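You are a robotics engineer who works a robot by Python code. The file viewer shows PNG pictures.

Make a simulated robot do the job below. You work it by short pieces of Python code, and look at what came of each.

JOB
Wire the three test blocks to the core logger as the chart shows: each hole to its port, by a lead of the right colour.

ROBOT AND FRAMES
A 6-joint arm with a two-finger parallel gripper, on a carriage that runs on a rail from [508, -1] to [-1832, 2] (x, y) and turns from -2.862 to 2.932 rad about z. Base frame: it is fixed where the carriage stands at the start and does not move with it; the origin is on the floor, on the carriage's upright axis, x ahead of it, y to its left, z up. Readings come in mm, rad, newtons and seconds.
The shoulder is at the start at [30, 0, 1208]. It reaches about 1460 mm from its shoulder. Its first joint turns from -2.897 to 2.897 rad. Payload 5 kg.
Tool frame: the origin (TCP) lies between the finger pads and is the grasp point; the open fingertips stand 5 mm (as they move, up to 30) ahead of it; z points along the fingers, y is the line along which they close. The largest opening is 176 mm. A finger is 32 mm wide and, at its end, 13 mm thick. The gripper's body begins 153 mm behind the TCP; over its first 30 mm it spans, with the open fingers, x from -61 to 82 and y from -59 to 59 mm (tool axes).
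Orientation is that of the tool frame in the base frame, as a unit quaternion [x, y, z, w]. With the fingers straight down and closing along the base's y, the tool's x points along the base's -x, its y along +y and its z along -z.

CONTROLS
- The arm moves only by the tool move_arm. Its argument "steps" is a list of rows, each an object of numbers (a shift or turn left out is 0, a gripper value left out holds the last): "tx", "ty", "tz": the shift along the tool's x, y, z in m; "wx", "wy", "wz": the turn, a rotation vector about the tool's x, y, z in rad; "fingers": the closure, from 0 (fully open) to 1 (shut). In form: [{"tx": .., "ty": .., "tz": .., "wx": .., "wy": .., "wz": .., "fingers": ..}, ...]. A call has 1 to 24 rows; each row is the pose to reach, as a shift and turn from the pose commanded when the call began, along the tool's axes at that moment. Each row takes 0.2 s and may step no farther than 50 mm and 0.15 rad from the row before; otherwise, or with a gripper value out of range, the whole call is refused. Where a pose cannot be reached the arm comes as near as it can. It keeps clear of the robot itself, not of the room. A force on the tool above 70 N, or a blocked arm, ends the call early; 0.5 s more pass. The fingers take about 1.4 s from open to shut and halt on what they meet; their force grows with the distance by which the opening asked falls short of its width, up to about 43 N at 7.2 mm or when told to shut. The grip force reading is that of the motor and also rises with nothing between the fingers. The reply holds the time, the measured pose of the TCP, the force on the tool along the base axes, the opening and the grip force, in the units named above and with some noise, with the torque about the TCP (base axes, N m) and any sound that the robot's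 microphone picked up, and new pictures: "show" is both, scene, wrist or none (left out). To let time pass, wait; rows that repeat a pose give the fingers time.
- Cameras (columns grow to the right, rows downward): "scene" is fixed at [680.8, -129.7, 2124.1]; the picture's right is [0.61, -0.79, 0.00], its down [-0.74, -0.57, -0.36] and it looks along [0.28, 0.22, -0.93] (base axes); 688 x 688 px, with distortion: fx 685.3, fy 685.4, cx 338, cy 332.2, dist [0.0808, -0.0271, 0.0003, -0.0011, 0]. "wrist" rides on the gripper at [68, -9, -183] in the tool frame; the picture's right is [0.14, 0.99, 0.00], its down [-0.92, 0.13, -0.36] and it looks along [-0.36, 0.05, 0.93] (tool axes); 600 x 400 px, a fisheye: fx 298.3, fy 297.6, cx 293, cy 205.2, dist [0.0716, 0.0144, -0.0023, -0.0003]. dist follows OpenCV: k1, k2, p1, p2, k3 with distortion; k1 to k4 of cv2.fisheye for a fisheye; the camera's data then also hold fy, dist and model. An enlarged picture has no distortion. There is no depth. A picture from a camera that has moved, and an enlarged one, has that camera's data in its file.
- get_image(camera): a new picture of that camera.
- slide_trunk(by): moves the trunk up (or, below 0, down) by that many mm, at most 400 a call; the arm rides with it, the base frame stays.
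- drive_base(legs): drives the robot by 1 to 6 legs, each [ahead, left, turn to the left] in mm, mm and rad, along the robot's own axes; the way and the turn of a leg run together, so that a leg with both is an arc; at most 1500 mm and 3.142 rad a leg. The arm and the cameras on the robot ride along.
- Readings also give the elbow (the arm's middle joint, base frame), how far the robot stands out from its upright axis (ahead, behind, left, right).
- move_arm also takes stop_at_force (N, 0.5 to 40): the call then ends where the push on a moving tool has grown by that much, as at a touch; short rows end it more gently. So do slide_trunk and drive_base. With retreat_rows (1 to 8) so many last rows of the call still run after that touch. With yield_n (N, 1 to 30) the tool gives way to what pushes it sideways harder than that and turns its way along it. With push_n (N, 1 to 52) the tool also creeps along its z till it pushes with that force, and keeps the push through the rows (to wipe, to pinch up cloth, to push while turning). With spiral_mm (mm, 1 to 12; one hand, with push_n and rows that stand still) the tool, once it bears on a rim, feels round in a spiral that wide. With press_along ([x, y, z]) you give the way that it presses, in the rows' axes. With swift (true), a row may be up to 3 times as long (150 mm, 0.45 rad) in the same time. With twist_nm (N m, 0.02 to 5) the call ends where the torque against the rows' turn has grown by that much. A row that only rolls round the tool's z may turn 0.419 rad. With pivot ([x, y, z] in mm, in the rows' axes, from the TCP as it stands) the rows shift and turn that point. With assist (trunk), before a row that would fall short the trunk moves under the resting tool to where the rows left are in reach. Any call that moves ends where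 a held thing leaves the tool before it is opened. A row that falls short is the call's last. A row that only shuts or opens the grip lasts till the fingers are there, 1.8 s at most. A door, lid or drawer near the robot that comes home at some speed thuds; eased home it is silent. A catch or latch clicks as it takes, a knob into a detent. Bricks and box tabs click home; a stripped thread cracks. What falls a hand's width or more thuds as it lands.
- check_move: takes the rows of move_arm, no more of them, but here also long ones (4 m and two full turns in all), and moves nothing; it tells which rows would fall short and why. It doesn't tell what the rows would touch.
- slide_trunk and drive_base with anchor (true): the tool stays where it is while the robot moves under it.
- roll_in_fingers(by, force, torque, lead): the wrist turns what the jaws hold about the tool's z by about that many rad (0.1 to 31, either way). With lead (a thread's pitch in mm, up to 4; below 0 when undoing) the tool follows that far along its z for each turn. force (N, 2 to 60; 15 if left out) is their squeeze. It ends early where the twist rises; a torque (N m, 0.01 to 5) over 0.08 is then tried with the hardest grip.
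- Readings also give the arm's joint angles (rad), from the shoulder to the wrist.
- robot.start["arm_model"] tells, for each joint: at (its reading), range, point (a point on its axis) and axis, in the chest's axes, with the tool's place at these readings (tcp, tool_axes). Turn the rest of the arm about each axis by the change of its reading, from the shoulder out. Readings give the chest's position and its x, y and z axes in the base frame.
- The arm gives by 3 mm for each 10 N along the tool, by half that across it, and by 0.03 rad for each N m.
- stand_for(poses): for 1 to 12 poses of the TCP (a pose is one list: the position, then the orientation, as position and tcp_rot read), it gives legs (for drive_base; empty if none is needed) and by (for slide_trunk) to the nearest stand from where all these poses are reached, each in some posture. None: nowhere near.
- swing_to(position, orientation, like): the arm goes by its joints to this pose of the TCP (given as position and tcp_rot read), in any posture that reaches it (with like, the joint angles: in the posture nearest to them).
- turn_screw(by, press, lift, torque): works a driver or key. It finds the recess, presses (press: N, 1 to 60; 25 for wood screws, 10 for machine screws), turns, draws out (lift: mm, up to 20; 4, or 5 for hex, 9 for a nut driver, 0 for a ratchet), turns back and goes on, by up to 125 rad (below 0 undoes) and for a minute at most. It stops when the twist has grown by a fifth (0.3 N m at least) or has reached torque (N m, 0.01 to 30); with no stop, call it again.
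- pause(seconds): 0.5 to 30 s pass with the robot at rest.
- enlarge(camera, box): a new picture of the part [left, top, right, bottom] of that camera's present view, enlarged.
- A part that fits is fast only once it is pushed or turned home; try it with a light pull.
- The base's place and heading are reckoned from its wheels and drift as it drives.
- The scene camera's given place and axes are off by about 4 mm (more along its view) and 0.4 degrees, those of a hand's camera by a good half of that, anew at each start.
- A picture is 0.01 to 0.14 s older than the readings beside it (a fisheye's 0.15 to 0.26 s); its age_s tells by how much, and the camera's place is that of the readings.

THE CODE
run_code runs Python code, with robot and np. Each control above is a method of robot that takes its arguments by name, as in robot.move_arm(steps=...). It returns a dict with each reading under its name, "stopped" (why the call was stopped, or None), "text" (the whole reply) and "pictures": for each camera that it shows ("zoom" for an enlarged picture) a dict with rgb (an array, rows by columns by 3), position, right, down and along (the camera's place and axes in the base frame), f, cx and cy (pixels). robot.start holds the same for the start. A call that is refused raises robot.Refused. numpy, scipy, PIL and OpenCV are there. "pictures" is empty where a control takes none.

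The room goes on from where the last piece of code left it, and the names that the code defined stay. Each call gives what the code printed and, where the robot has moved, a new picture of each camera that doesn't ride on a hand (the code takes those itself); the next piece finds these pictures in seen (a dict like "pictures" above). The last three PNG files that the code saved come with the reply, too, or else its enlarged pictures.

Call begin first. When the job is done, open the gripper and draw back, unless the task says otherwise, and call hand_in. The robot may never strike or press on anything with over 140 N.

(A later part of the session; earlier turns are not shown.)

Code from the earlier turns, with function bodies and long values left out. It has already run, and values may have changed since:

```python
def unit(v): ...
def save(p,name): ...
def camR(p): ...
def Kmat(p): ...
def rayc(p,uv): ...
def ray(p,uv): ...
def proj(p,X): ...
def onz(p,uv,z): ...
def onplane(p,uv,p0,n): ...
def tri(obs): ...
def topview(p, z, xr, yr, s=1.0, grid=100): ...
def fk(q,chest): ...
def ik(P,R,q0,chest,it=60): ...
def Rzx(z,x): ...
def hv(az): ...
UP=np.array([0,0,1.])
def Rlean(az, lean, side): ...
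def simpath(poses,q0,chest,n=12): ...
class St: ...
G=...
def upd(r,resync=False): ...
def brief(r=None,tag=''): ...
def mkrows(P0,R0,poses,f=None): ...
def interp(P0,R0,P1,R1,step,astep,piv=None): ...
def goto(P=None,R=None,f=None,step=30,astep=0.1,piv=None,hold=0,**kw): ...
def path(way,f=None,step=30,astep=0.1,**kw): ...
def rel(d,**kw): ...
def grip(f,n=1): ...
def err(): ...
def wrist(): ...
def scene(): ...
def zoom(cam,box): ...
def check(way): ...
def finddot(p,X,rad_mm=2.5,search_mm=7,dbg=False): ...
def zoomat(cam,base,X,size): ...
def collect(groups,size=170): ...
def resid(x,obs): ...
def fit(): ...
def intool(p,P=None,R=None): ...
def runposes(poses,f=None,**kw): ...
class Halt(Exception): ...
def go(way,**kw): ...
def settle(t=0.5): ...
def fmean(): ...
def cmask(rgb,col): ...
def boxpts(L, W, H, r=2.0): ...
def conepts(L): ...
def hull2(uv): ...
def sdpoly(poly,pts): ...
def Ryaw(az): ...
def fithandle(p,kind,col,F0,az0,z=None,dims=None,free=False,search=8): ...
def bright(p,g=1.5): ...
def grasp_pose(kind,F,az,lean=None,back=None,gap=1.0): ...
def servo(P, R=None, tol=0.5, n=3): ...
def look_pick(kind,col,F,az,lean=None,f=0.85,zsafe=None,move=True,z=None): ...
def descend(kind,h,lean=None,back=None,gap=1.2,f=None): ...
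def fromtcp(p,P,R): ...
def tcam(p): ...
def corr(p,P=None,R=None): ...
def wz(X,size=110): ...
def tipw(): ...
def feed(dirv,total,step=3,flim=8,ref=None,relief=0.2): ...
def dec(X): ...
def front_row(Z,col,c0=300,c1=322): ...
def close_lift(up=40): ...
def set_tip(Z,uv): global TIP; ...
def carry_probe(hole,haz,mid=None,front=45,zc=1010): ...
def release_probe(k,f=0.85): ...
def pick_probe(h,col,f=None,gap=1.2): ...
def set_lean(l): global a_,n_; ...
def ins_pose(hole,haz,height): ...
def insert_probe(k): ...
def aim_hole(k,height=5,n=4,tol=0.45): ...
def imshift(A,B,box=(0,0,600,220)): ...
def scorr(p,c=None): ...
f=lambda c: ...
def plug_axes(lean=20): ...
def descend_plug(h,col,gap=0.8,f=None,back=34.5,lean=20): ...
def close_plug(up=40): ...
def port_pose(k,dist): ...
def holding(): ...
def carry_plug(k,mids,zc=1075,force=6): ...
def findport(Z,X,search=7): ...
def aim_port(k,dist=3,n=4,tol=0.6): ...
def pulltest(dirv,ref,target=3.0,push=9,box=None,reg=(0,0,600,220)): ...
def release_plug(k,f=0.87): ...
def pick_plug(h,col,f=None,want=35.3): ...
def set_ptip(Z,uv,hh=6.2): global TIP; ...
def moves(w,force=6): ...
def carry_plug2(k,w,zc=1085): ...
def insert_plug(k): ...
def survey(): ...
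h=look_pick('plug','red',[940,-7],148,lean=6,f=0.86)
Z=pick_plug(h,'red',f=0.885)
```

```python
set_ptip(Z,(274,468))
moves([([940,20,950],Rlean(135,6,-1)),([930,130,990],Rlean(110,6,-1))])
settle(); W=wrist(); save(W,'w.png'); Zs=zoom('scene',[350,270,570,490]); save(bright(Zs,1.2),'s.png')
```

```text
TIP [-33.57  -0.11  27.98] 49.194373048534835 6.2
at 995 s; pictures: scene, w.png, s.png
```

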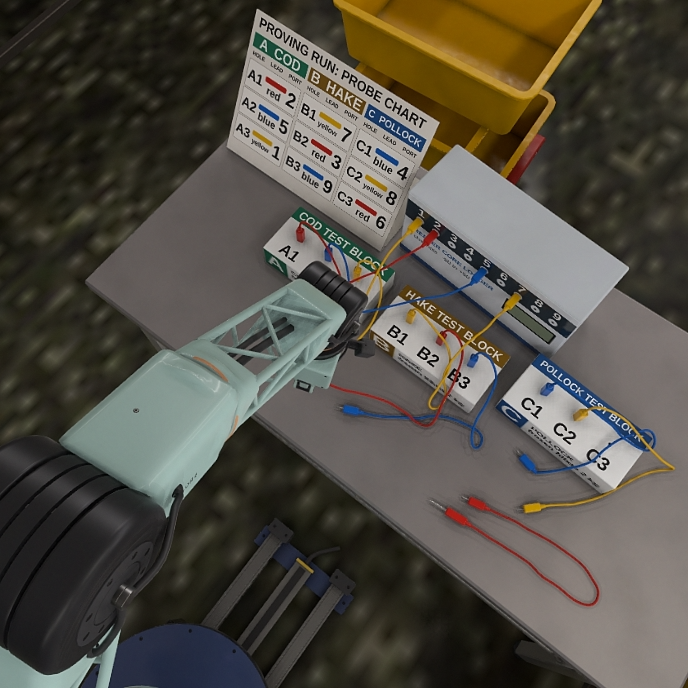

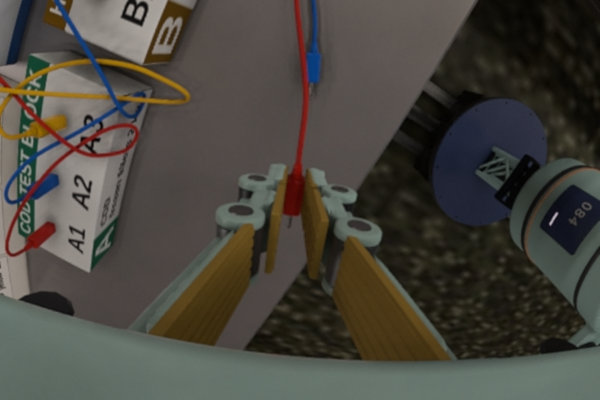

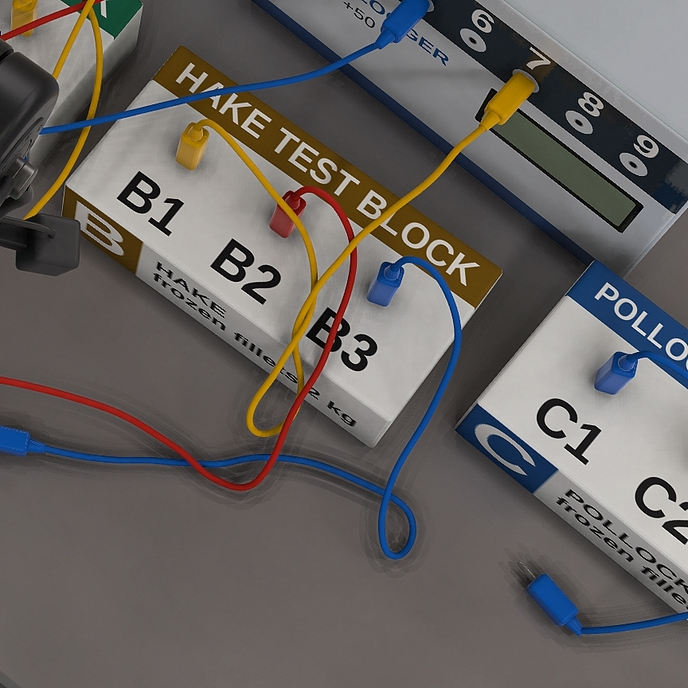

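```python
carry_plug2('3',[([970,90,1070],Rlean(60,6,-1)),([1060,75,1095],Rlean(15,6,-1)),([1150,78,1095],None)])
aim_port('3',n=1)
```

```text
t 1015.0 P [1235.6, 77.1, 1026.0] F [-1.0, -0.3, -0.8] w 13.9 g 43.1 stop None
 aim 3 [1285.58   73.93  998.91] zv 999.1 sc 0.72 ax 10.7 lat [ 0.14  1.5  -2.8 ]
at 1016 s; pictures: scene, w.png, z.png
```

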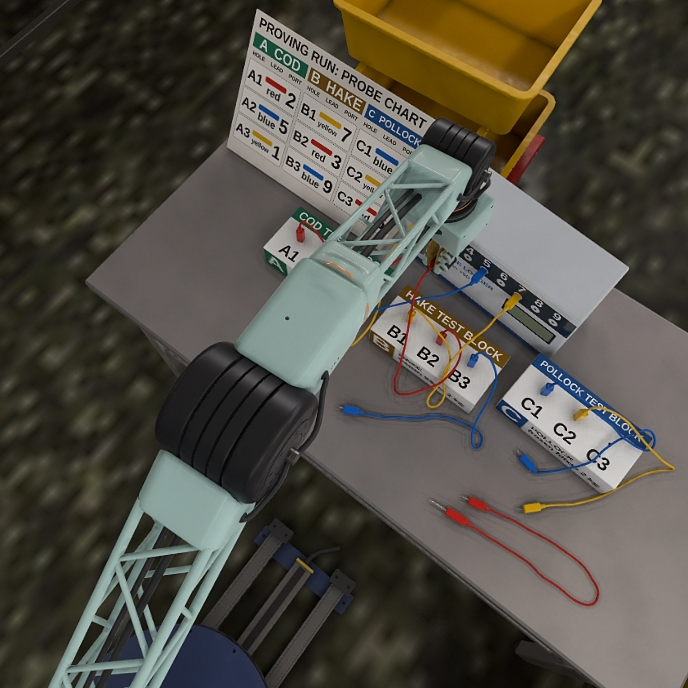

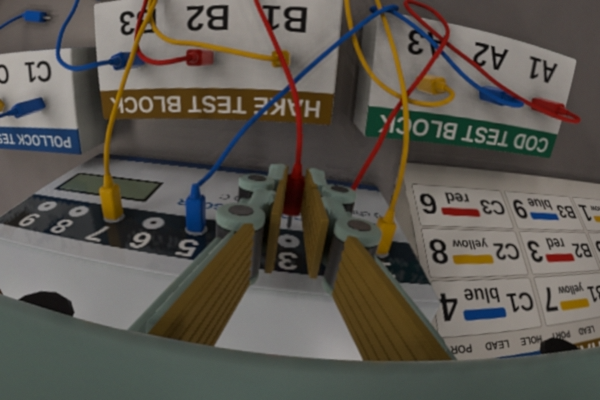

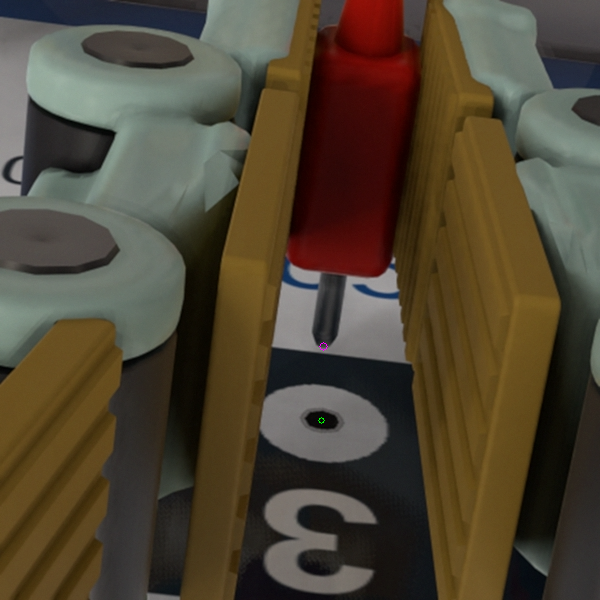

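```python
insert_plug('3')
```

```text
aim 3 [1285.58   73.93  998.91] zv 999.1 sc 0.71 ax 9.7 lat [ 0.14  1.51 -2.8 ]
 aim 3 [1285.7    75.23  997.94] zv 996.6 sc 0.67 ax 2.4 lat [0.02 0.25 0.43]
 aim 3 [1285.66   74.79  998.59] zv 998.3 sc 0.65 ax -0.6 lat [-0.04 -0.47  0.68]
 aim 3 [1285.56   73.74  999.47] zv 1000.5 sc 0.66 ax -1.2 lat [0.01 0.14 0.36]
  depth -2.5 off [-0.07 -0.8   0.54] F [-0.02 -0.01 -0.18]
  depth 0.9 off [ 0.    0.   -0.36] F [ 0.05  0.04 -0.13]
  depth 2.4 off [-0.09 -0.99 -0.26] F [-0.51  0.49  0.11]
  depth 4.2 off [-0.02 -0.22 -0.76] F [-2.27  0.95 -0.19]
  depth 5.1 off [ 0.02  0.21 -0.26] F [-2.03  2.05 -0.31]
  depth 5.6 off [-0.04 -0.47 -0.06] F [-2.47  1.14 -0.68]
  depth 8.8 off [0.03 0.28 0.26] F [-3.87  0.67 -0.58]
  depth 8.2 off [ 0.1   1.08 -0.61] F [-5.35  0.81 -1.14]
  depth 9.3 off [-0.02 -0.2   0.59] F [-8.02  0.54 -0.62]
  depth 9.7 off [-0.02 -0.26  0.59] F [-9.25  1.48 -0.02]
  depth 12.1 off [-0.09 -0.94 -0.31] F [-6.48  1.27  0.3 ]
   >> ['heard: snap']
  depth 13.4 off [-0.06 -0.63 -1.01] F [-6.95  0.7   0.57]
  depth 13.2 off [ 0.    0.03 -0.51] F [-9.96  1.46  0.78]
  depth 13.2 off [ 0.01  0.13 -0.55] F [-15.7   1.4   0.5]
at 1034 s; pictures: scene, z.png, z2.png
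```

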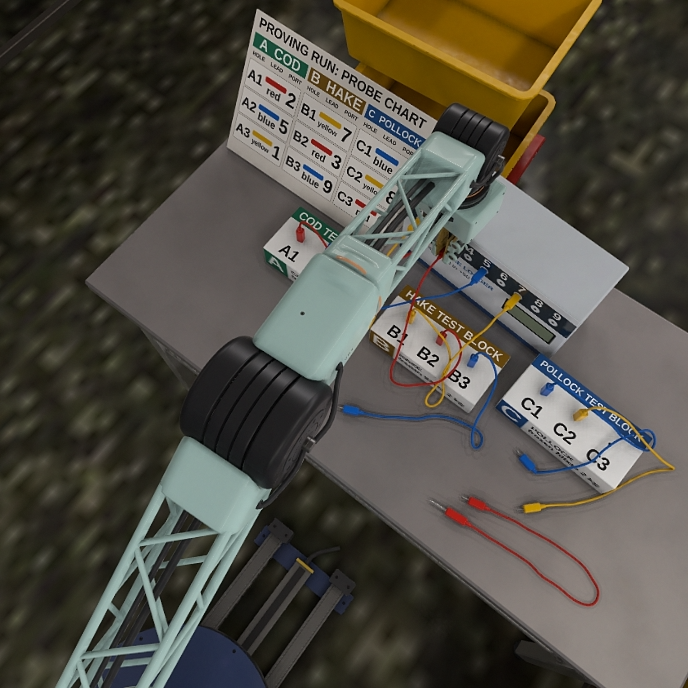

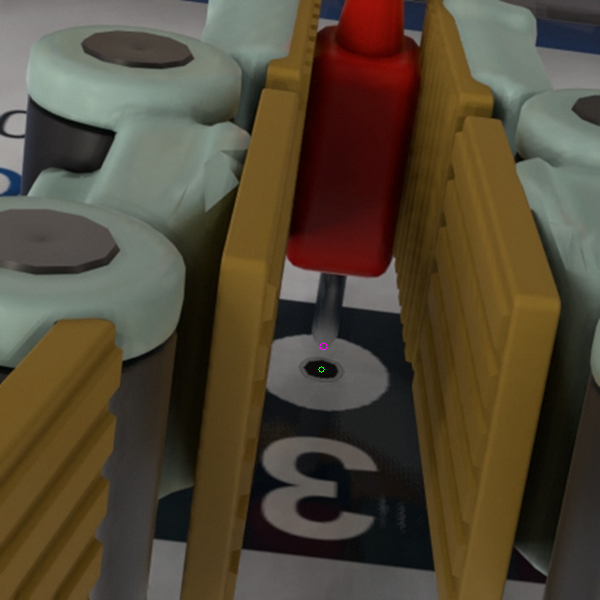

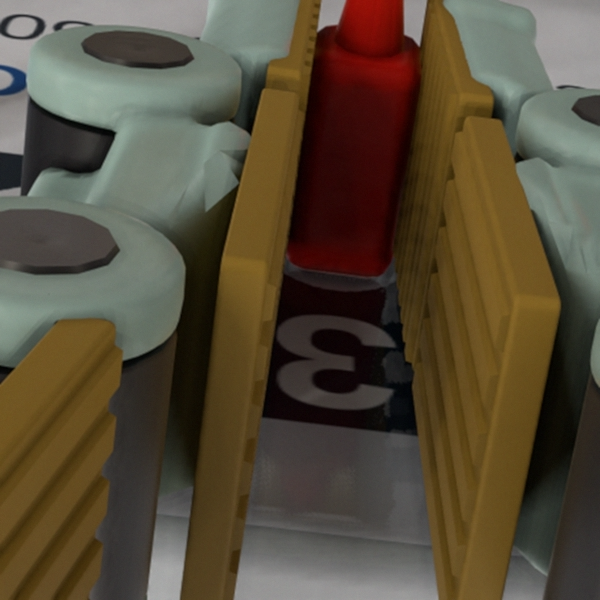

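```python
release_plug('3',f=0.88)
go([(G.P+UP*30,None),([940,80,1130],Rlean(115,6,-1))])
h=look_pick('plug','blue',[946,65],115,lean=6,f=0.85,zsafe=1000)
Z=pick_plug(h,'blue')
```

```text
pull depth 13.2->13.3 F [ 3.53 -0.18 -1.67] picture shift px (0, 3, 0.94)
  pushed [-7.48  0.64 -0.51] (0, 0, 0.98)
  rest depth 13.1 F [-1.12  0.52 -0.54]
 t 1040.1 P [1262.7, 75.8, 1023.2] F [1.4, 0.4, 0.1] w 20.8 g 0.1 stop None
fit [946.72  64.91 856.5 ] 114.9 fill 0.96
at grasp, residual [ 0.79 -0.39 -0.39] F [-0.3, 0.8, -0.4]
front row 378 back 33.2
   >> ["stopped in row 5: the force on the tool changed by as much as was asked; the commanded pose now lies on the row's line, as far along as the tool got"]
STOPPED: stopped in row 5: the force on the tool changed by as much as was asked; the commanded pose now lies on the row's line, as far along as the tool got
touch z 880.1
closed t 1063.0 P [956.8, 44.3, 880.0] F [-0.3, -0.3, 0.4] w 13.7 g 42.7 stop None
lifted t 1064.1 P [956.1, 46.8, 903.3] F [-0.4, -0.5, 0.5] w 13.7 g 42.0 stop None
front row 395 (first good one: 392)
at 1065 s; pictures: scene, z2.png, w.png, z.png
```

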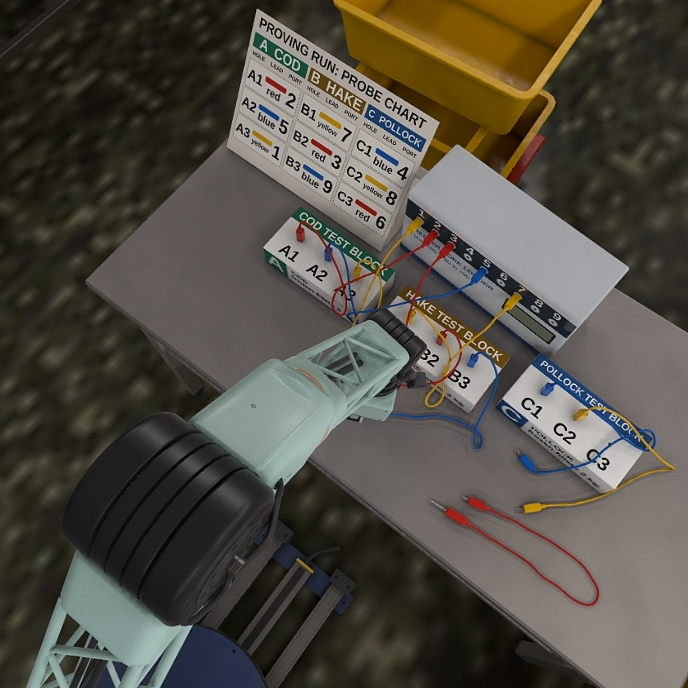

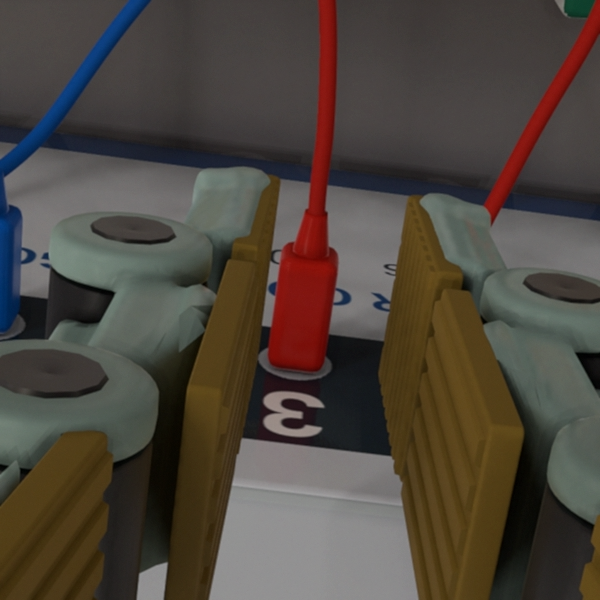

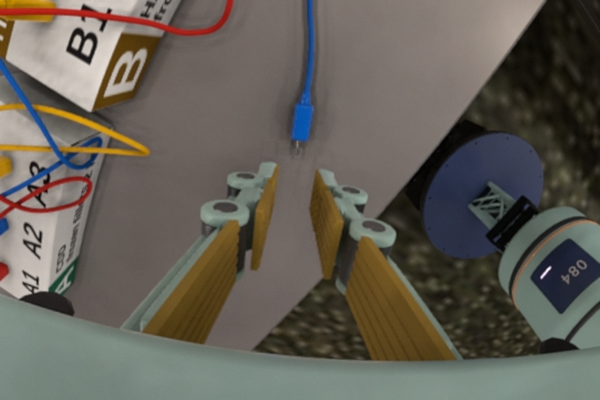

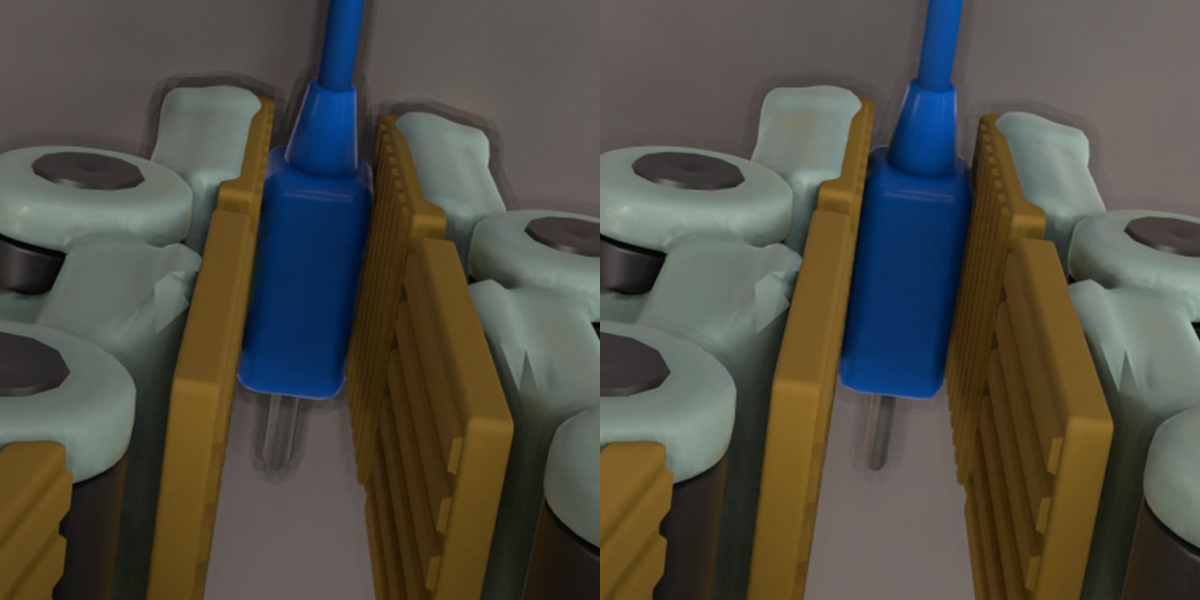

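```python
set_ptip(Z,(276,468))
carry_plug2('9',[([900,30,1000],Rlean(100,6,-1)),([930,-50,1090],Rlean(55,6,-1)),([1040,-120,1110],Rlean(10,6,-1)),([1140,-148,1100],None)])
aim_port('9',n=1)
```

```text
TIP [-33.53   0.15  27.97] 49.15533085659588 6.2
 t 1092.0 P [1213.6, -147.5, 1023.6] F [-0.1, -0.2, 0.0] w 13.7 g 42.8 stop None
 aim 9 [1264.99 -152.37  999.41] zv 1000.3 sc 0.71 ax 12.3 lat [-0.03 -0.31  0.25]
at 1093 s; pictures: scene, w.png, z.png
```

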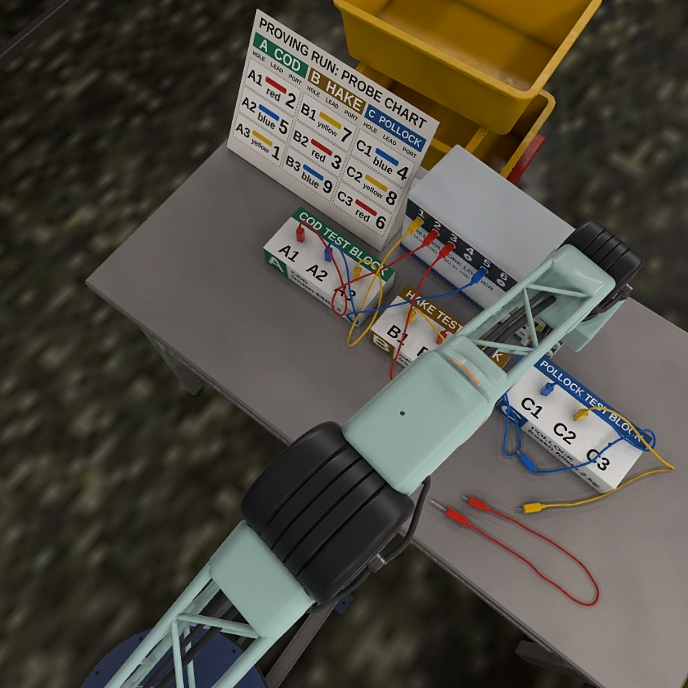

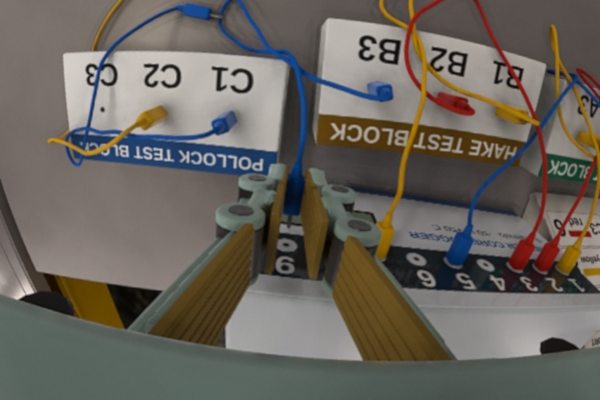

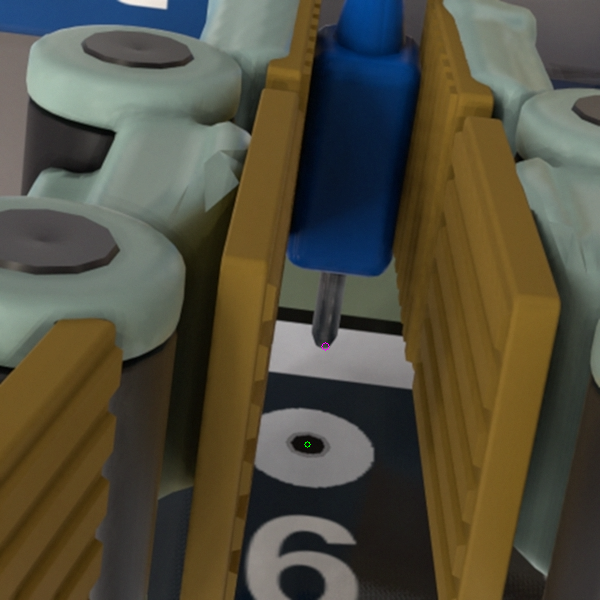

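```python
insert_plug('9')
```

```text
aim 9 [1264.99 -152.31  999.42] zv 1000.3 sc 0.71 ax 11.4 lat [-0.03 -0.34  0.25]
 aim 9 [1264.87 -153.69  999.31] zv 1000.1 sc 0.67 ax 2.1 lat [-0.02 -0.26 -0.56]
 aim 9 [1264.9  -153.33  999.72] zv 1001.1 sc 0.64 ax -0.8 lat [-0.02 -0.17  0.26]
  depth -2.0 off [-0.07 -0.72 -0.86] F [-0.02  0.19 -0.34]
  depth 0.5 off [-0.02 -0.2  -0.26] F [-0.16  0.17 -0.18]
  depth 3.2 off [ 0.18  2.01 -0.86] F [-1.    0.94 -0.64]
  depth 4.7 off [-0.03 -0.31 -0.73] F [-2.81  1.72 -1.11]
  depth 7.5 off [ 0.16  1.71 -1.03] F [-2.09  2.16 -0.6 ]
  depth 9.4 off [ 0.08  0.92 -0.03] F [-2.81  1.67  0.43]
  depth 9.8 off [ 0.09  0.95 -0.1 ] F [-4.14  1.3   0.39]
  depth 8.2 off [ 0.02  0.24 -1.  ] F [-5.35  0.71  1.06]
  depth 10.0 off [ 0.08  0.87 -1.4 ] F [-6.93  1.52  1.15]
  depth 10.5 off [ 0.02  0.25 -0.47] F [-9.49  0.7   1.28]
  depth 12.3 off [0.06 0.71 1.03] F [-7.07 -0.07 -1.16]
   >> ['heard: snap']
  depth 13.9 off [ 0.11  1.26 -1.27] F [-6.86  1.12 -1.85]
  depth 13.8 off [ 0.    0.05 -0.65] F [-9.96  0.44 -1.45]
  depth 13.8 off [ 0.    0.02 -0.79] F [-14.9    2.34   0.34]
at 1110 s; pictures: scene, z.png, z2.png
```

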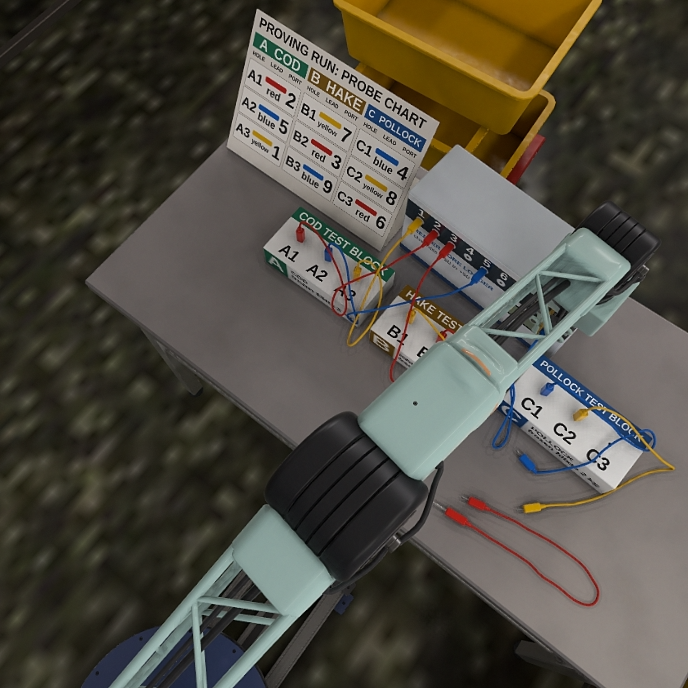

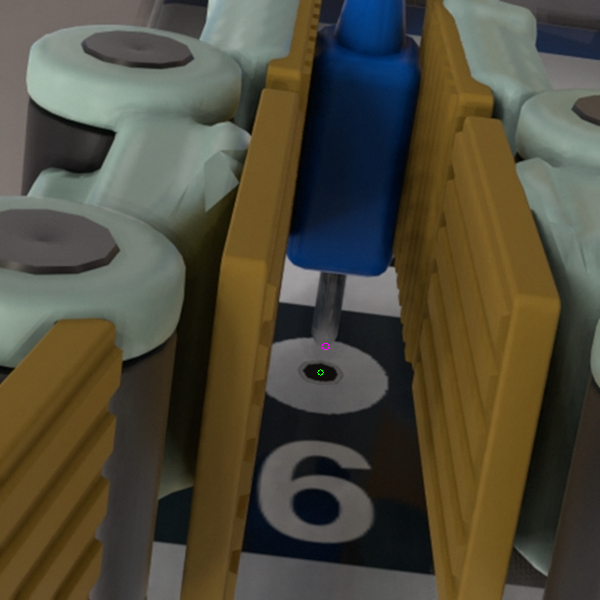

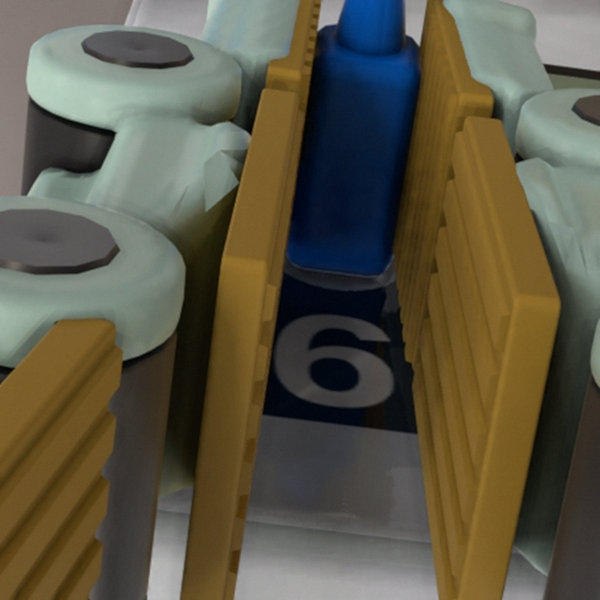

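```python
release_plug('9',f=0.87)
go([(G.P+UP*30,None),([1030,-400,1080],Rlean(0,0,-1))]); settle()
Z,W=wz([1150,-350,930],260); save(bright(Z,1.3),'z2.png'); ZC1=Z
go([([900,-60,1150],Rlean(40,0,-1)),([900,200,1150],Rlean(40,0,-1))])
Zs=scorr(zoom('scene',[470,330,688,548])); save(bright(Zs,1.2),'z.png')
```

```text
pull depth 13.8->13.8 F [ 4.62  0.44 -0.04] picture shift px (-1, 3, 0.91)
  pushed [-9.57  1.33  1.26] (0, 1, 0.98)
  rest depth 13.8 F [-3.09 -0.62 -0.29]
 t 1118.9 P [1244.0, -149.7, 1024.1] F [0.4, -0.4, -0.2] w 22.5 g 0.2 stop None
at 1132 s; pictures: scene, w.png, z2.png, z.png
```

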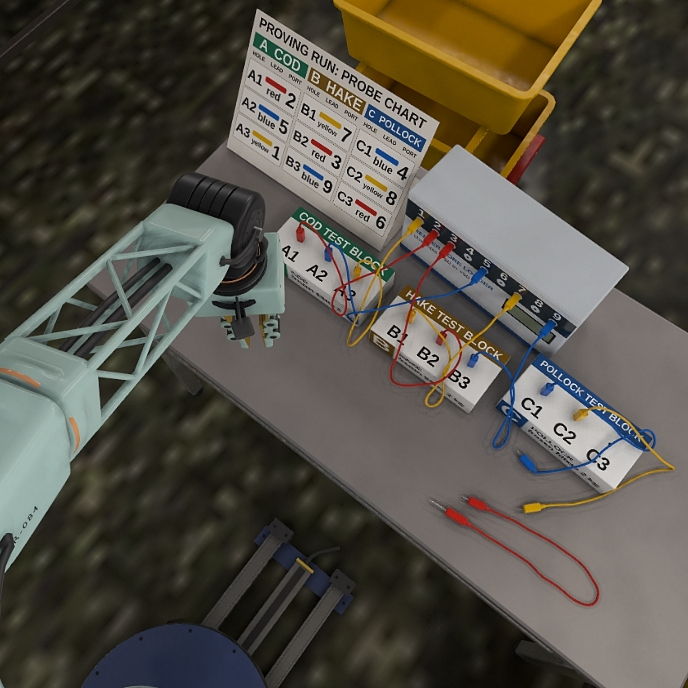

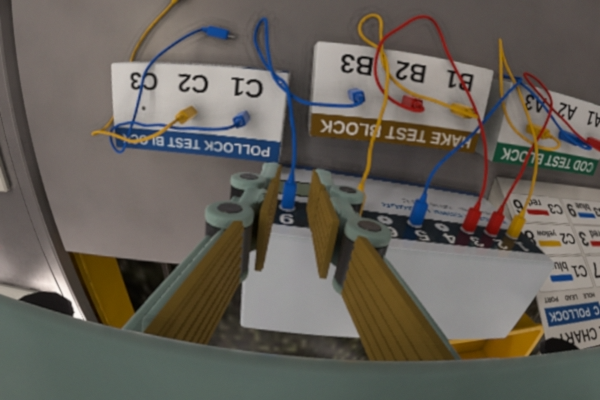

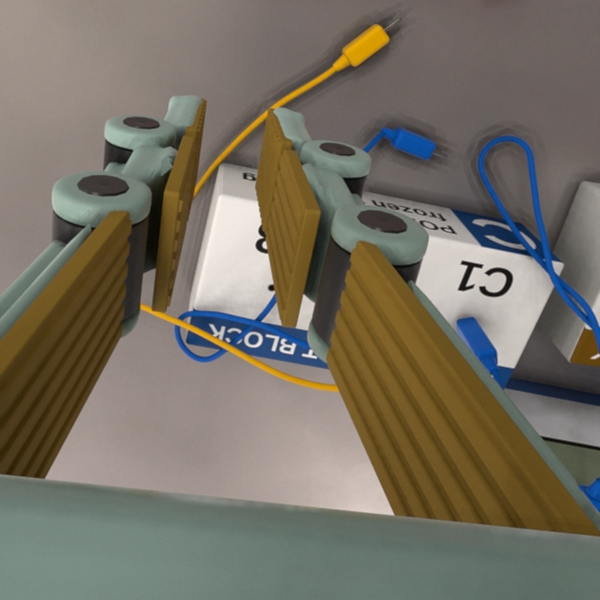

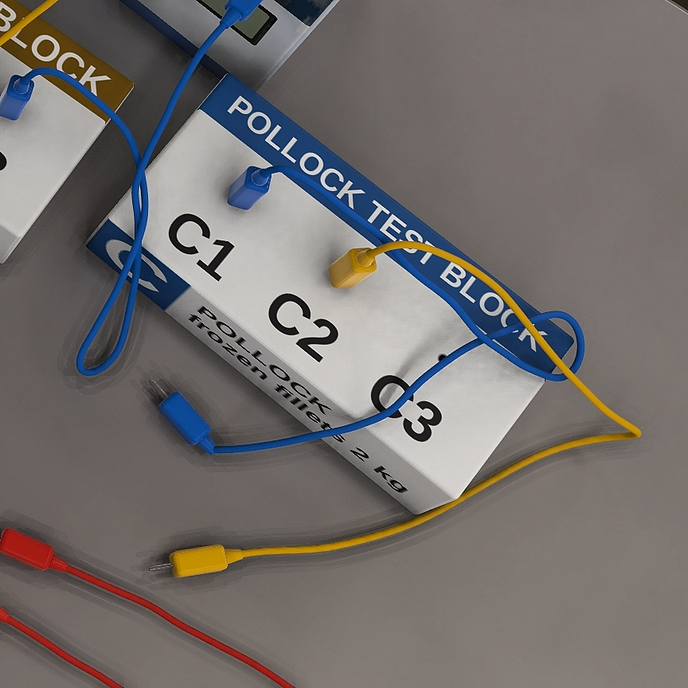

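```python
print(onz(Zs,(173,564),856),onz(Zs,(225,557),856),onz(Zs,(168,399),856),onz(Zs,(197,438),856))
h=look_pick('plug','yellow',[996,-303],140,lean=6,f=0.85,zsafe=1100); print(G.last['joint angles'])
```

```text
[ 999.09 -302.07  856.  ] [1020.31 -323.38  856.  ] [1076.96 -250.    856.  ] [1067.95 -275.3   856.  ]
fit [ 999.38 -301.48  856.5 ] 136.4 fill 0.972
[0.382, 0.721, 0.0, 1.611, 0.044, 0.908, -2.848]
at 1139 s; pictures: scene, z.png, w.png
```

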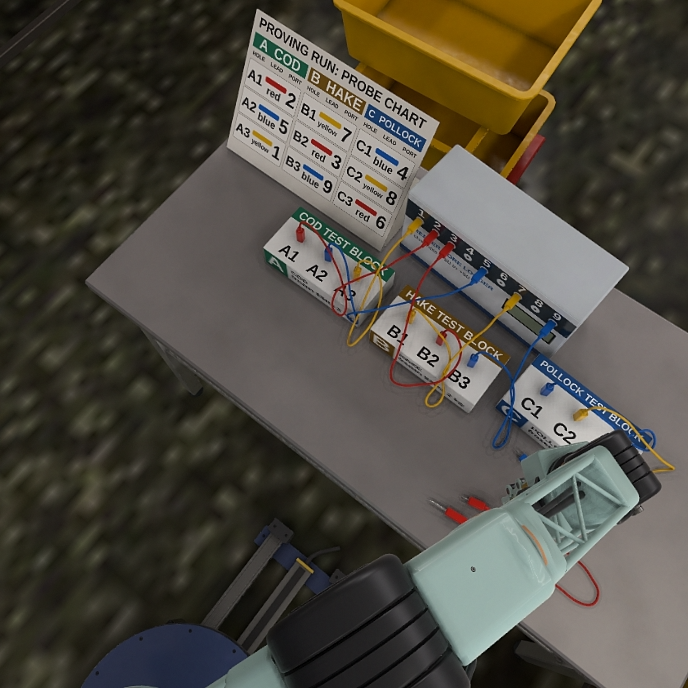

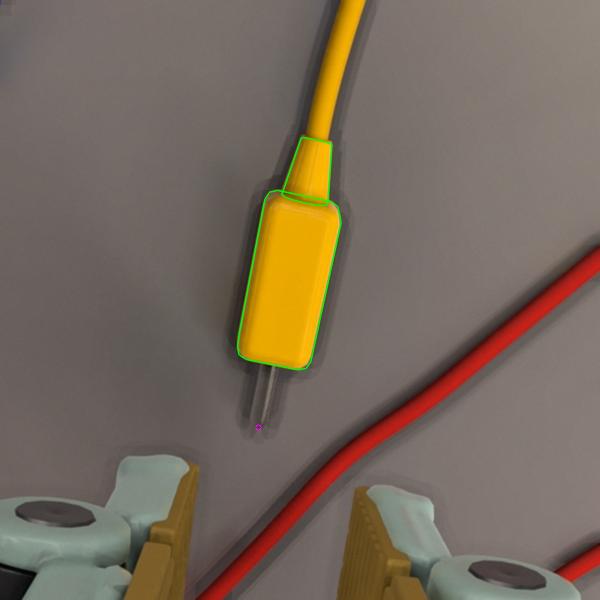

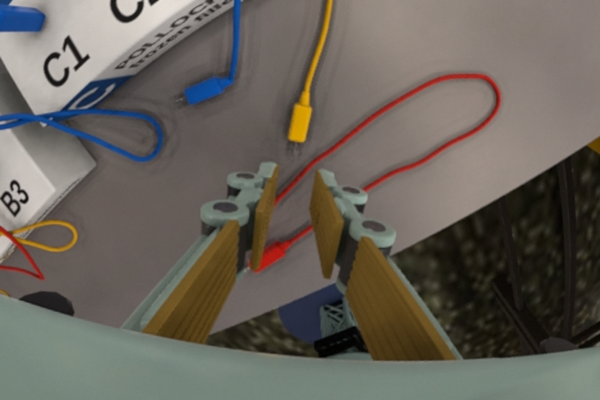

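```python
Z=pick_plug(h,'yellow',f=0.875)
moves([([990,-310,1030],Rlean(130,6,-1)),([940,-130,1050],Rlean(125,6,-1)),([915,20,990],Rlean(125,6,-1))])
settle(); Zs=scorr(zoom('scene',[400,300,688,588])); save(bright(Zs,1.2),'s.png')
```

```text
at grasp, residual [-0.39 -0.4  -0.19] F [-0.4, 0.4, 1.3]
front row 383 back 34.0
   >> ["stopped in row 5: the force on the tool changed by as much as was asked; the commanded pose now lies on the row's line, as far along as the tool got"]
STOPPED: stopped in row 5: the force on the tool changed by as much as was asked; the commanded pose now lies on the row's line, as far along as the tool got
touch z 879.8
closed t 1148.0 P [1016.7, -316.4, 879.8] F [0.3, 0.4, -0.2] w 13.8 g 42.6 stop None
lifted t 1149.1 P [1014.9, -315.8, 905.2] F [-0.6, 0.4, -0.1] w 13.8 g 42.8 stop None
front row 403 (first good one: 392)
at 1171 s; pictures: scene, z.png, s.png
```

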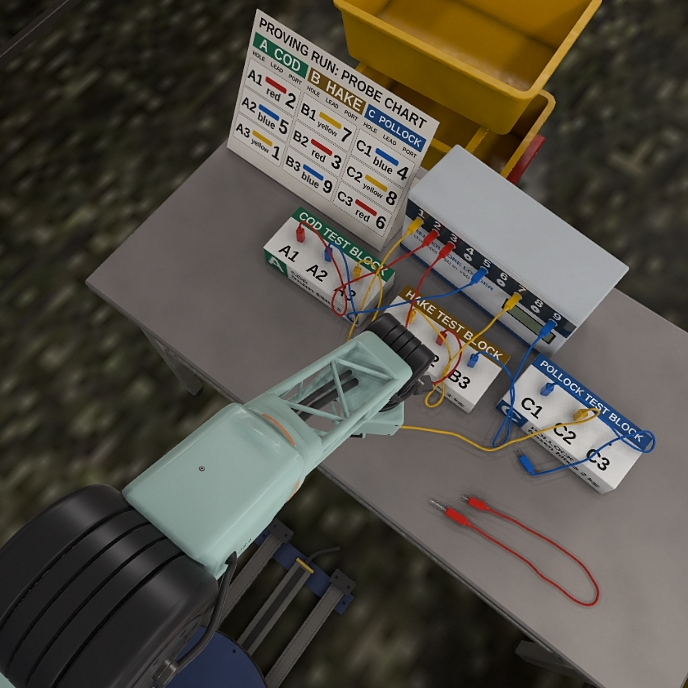

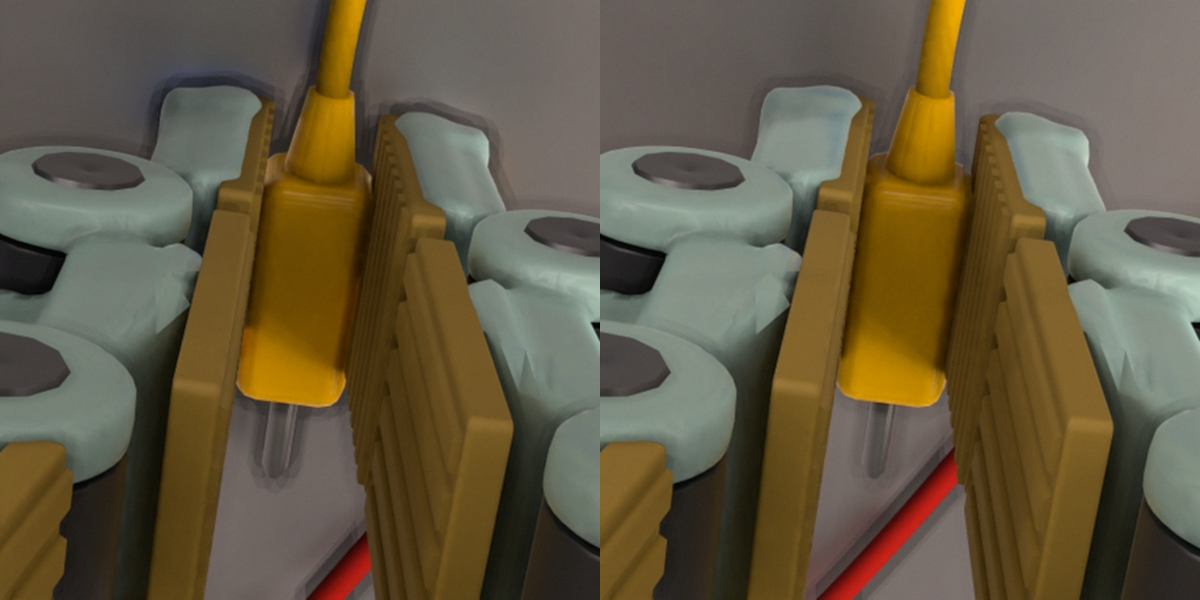

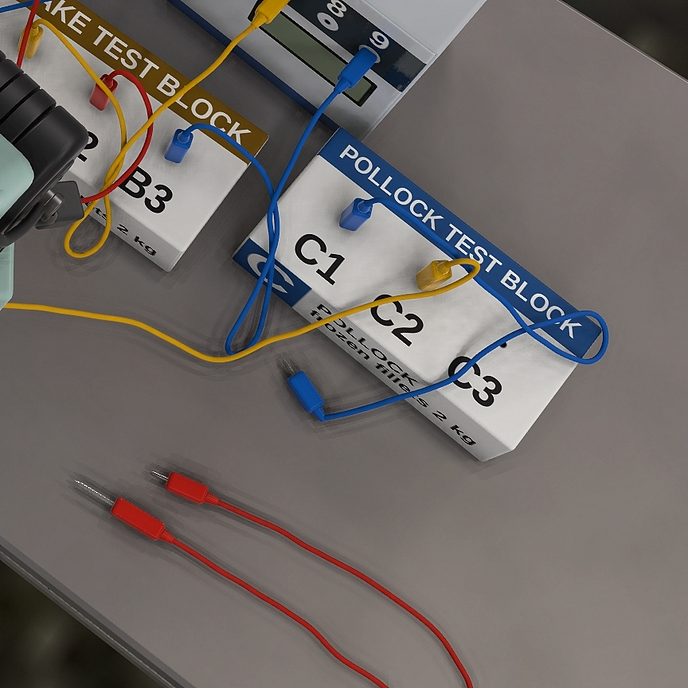

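```python
moves([([935,70,930],Rlean(122,6,-1)),([935,70,890],None)])
r=goto([935,70,876],step=1.5,stop_at_force=3); brief()
grip(0.85,2); go([(G.P+UP*60,None),(G.P+UP*200+[-30,-30,0],Rlean(90,6,-1))],step=20)
go([([1000,-280,1080],Rlean(70,6,-1)),([1040,-290,1000],Rlean(70,6,-1))]); settle()
Z,W=wz([1085,-263,857],170); h=fithandle(Z,'plug','blue',[1077,-250],70,search=12); print(h['F'],h['az'],h['fill']); save(h['im'],'z2.png')
save(bright(topview(Z,850,(1020,1150),(-340,-180),4,10),1.5),'z.png')
```

```text
>> ["stopped in row 9: the force on the tool changed by as much as was asked; the commanded pose now lies on the row's line, as far along as the tool got"]
STOPPED: stopped in row 9: the force on the tool changed by as much as was asked; the commanded pose now lies on the row's line, as far along as the tool got
 t 1179.1 P [936.2, 71.0, 880.7] F [0.4, 0.1, -0.2] w 13.8 g 42.5 stop stopped in row 9: the force on the tool changed by as much as was asked; the commanded pose now lies on the row's line, as far along as the tool got
[1058.11 -268.11  856.5 ] 131.1163850818654 0.39831730769230766
at 1187 s; pictures: scene, z2.png, z.png
```

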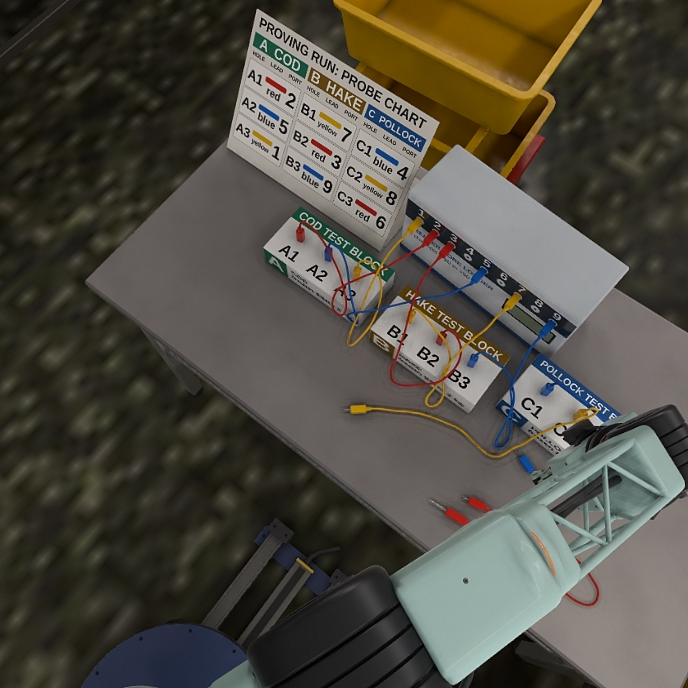

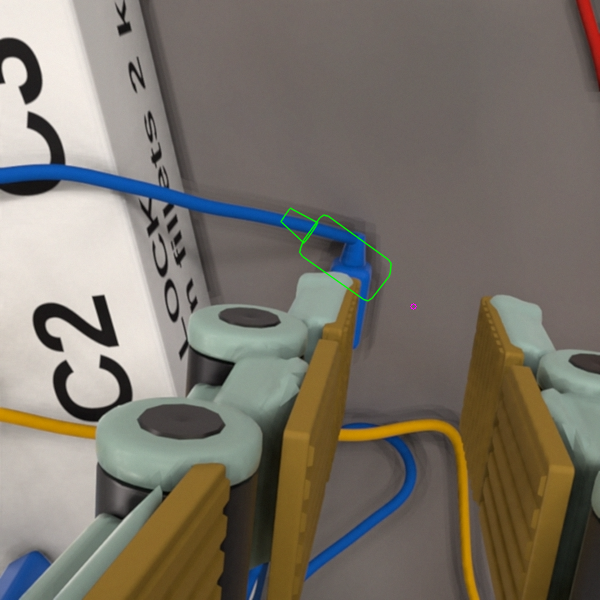

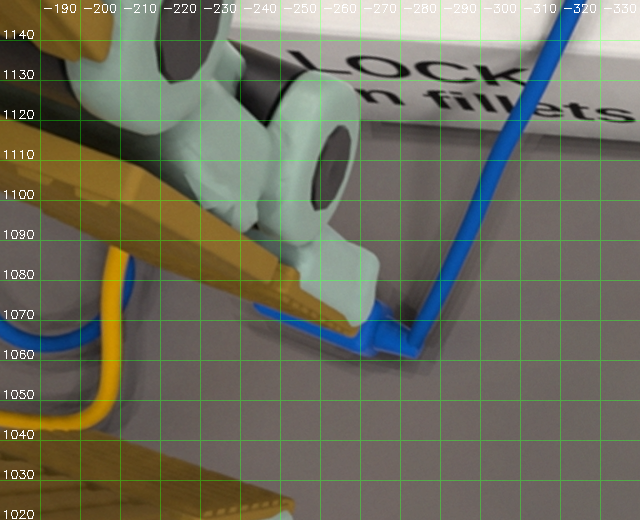

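```python
P,R=grasp_pose('plug',[1077,-250],70,6,34,1)
go([(P+UP*115,R)]); settle()
Z,W=wz([1072,-263,857],120); h=fithandle(Z,'plug','blue',[1077,-250],70,search=8); print(h['F'],h['az'],h['fill']); save(h['im'],'z2.png')
save(bright(topview(Z,850,(1020,1150),(-340,-180),4,10),1.5),'z.png')
```

```text
[1076.48 -248.42  856.5 ] 68.29827171693441 0.9511025886864813
at 1188 s; pictures: scene, z2.png, z.png
```

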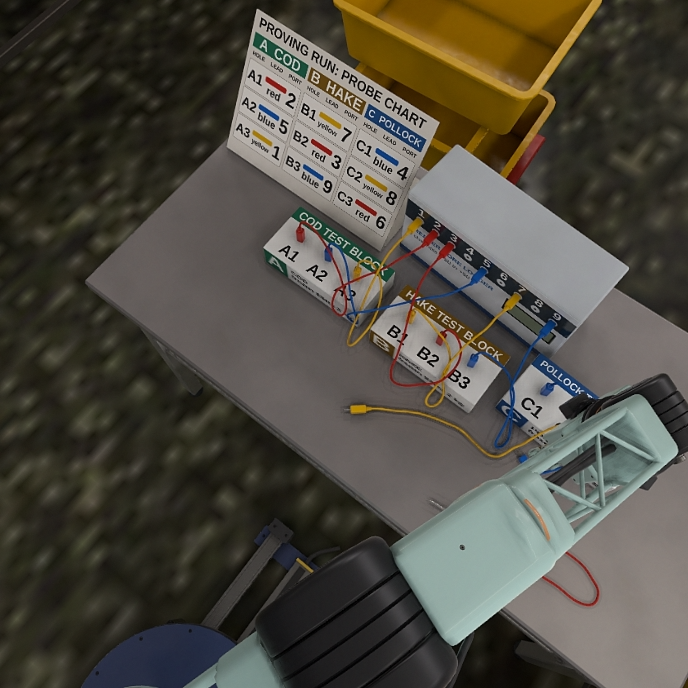

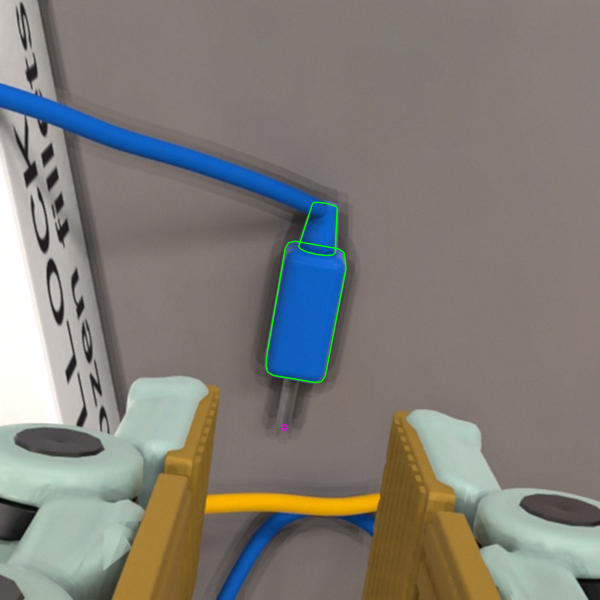

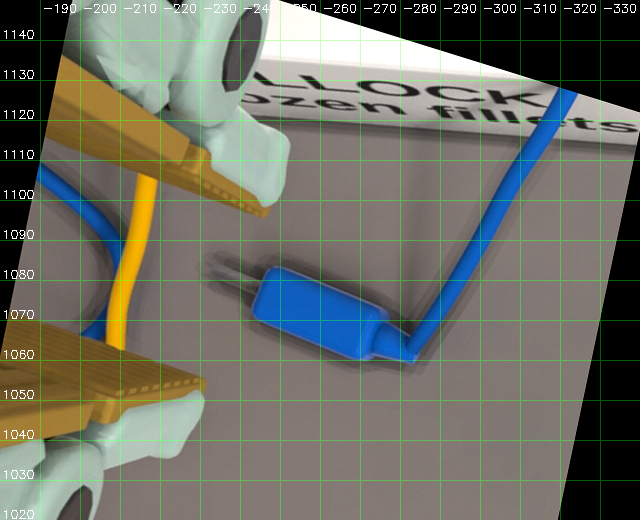

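```python
P,R=grasp_pose('plug',h['F'],h['az'],6,33.5,0.8)
grip(0.885,1)
r=path([(P+UP*60,R),(P+UP*27,R)],step=6,stop_at_force=3.5); brief(); print(err())
if not r['stopped']: Z=pick_plug(h,'blue')
```

```text
t 1192.5 P [1069.3, -267.4, 908.9] F [0.5, -0.1, -0.1] w 19.3 g 0.0 stop None
(array([0.44, 0.17, 0.59]), array([-0.31, -0.02, -0.1 ]))
at grasp, residual [-0.04  0.43  1.11] F [0.8, -0.4, -0.2]
front row 382 back 33.8
   >> ["stopped in row 5: the force on the tool changed by as much as was asked; the commanded pose now lies on the row's line, as far along as the tool got"]
STOPPED: stopped in row 5: the force on the tool changed by as much as was asked; the commanded pose now lies on the row's line, as far along as the tool got
touch z 880.2
closed t 1201.3 P [1066.0, -271.1, 880.2] F [0.1, 0.4, 0.1] w 14.0 g 43.7 stop None
lifted t 1202.5 P [1064.7, -271.5, 905.1] F [-0.2, 0.2, 1.0] w 14.0 g 42.7 stop None
front row 405 (first good one: 392)
at 1203 s; pictures: scene, z.png
```

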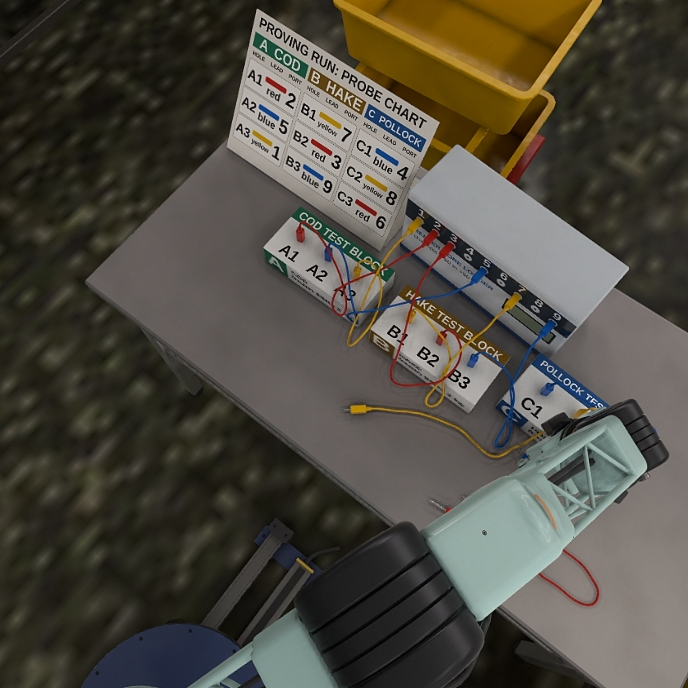

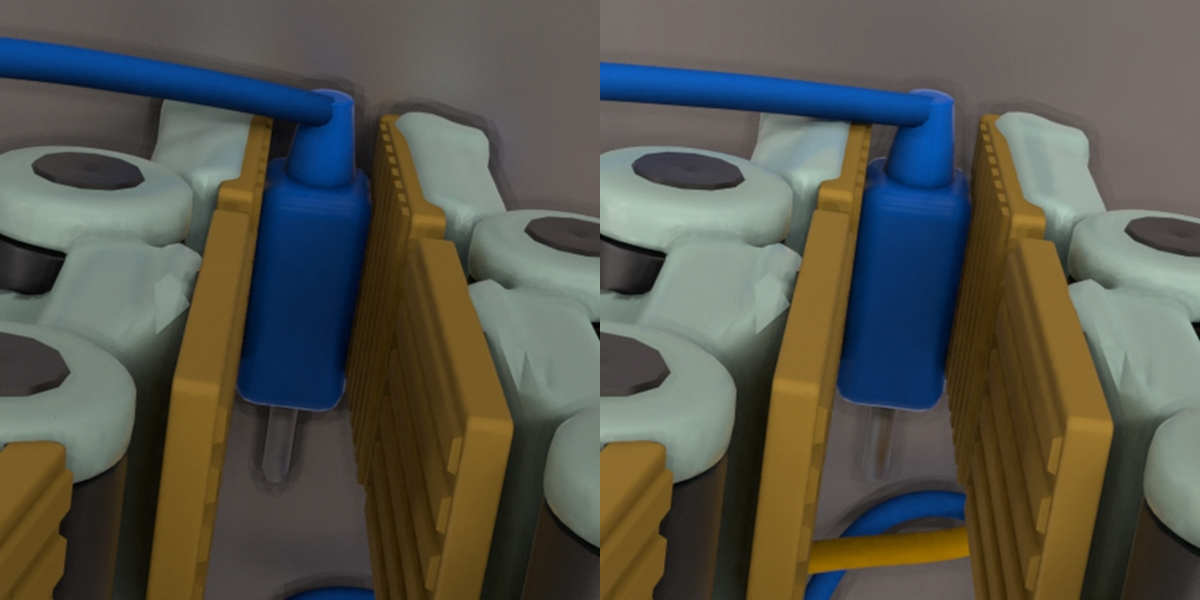

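```python
set_ptip(Z,(274,478))
moves([([1050,-320,990],Rlean(65,6,-1)),([1080,-420,1100],Rlean(40,10,-1)),([1170,-400,1260],Rlean(10,25,-1)),([1220,-280,1370],Rlean(-5,32,-1))],force=4)
settle(); W=wrist(); save(W,'w.png'); Zs=scorr(zoom('scene',[470,300,688,518])); save(bright(Zs,1.2),'s.png')
```

```text
TIP [-35.12   0.09  28.14] 50.75134247963218 6.2
at 1230 s; pictures: scene, w.png, s.png
```

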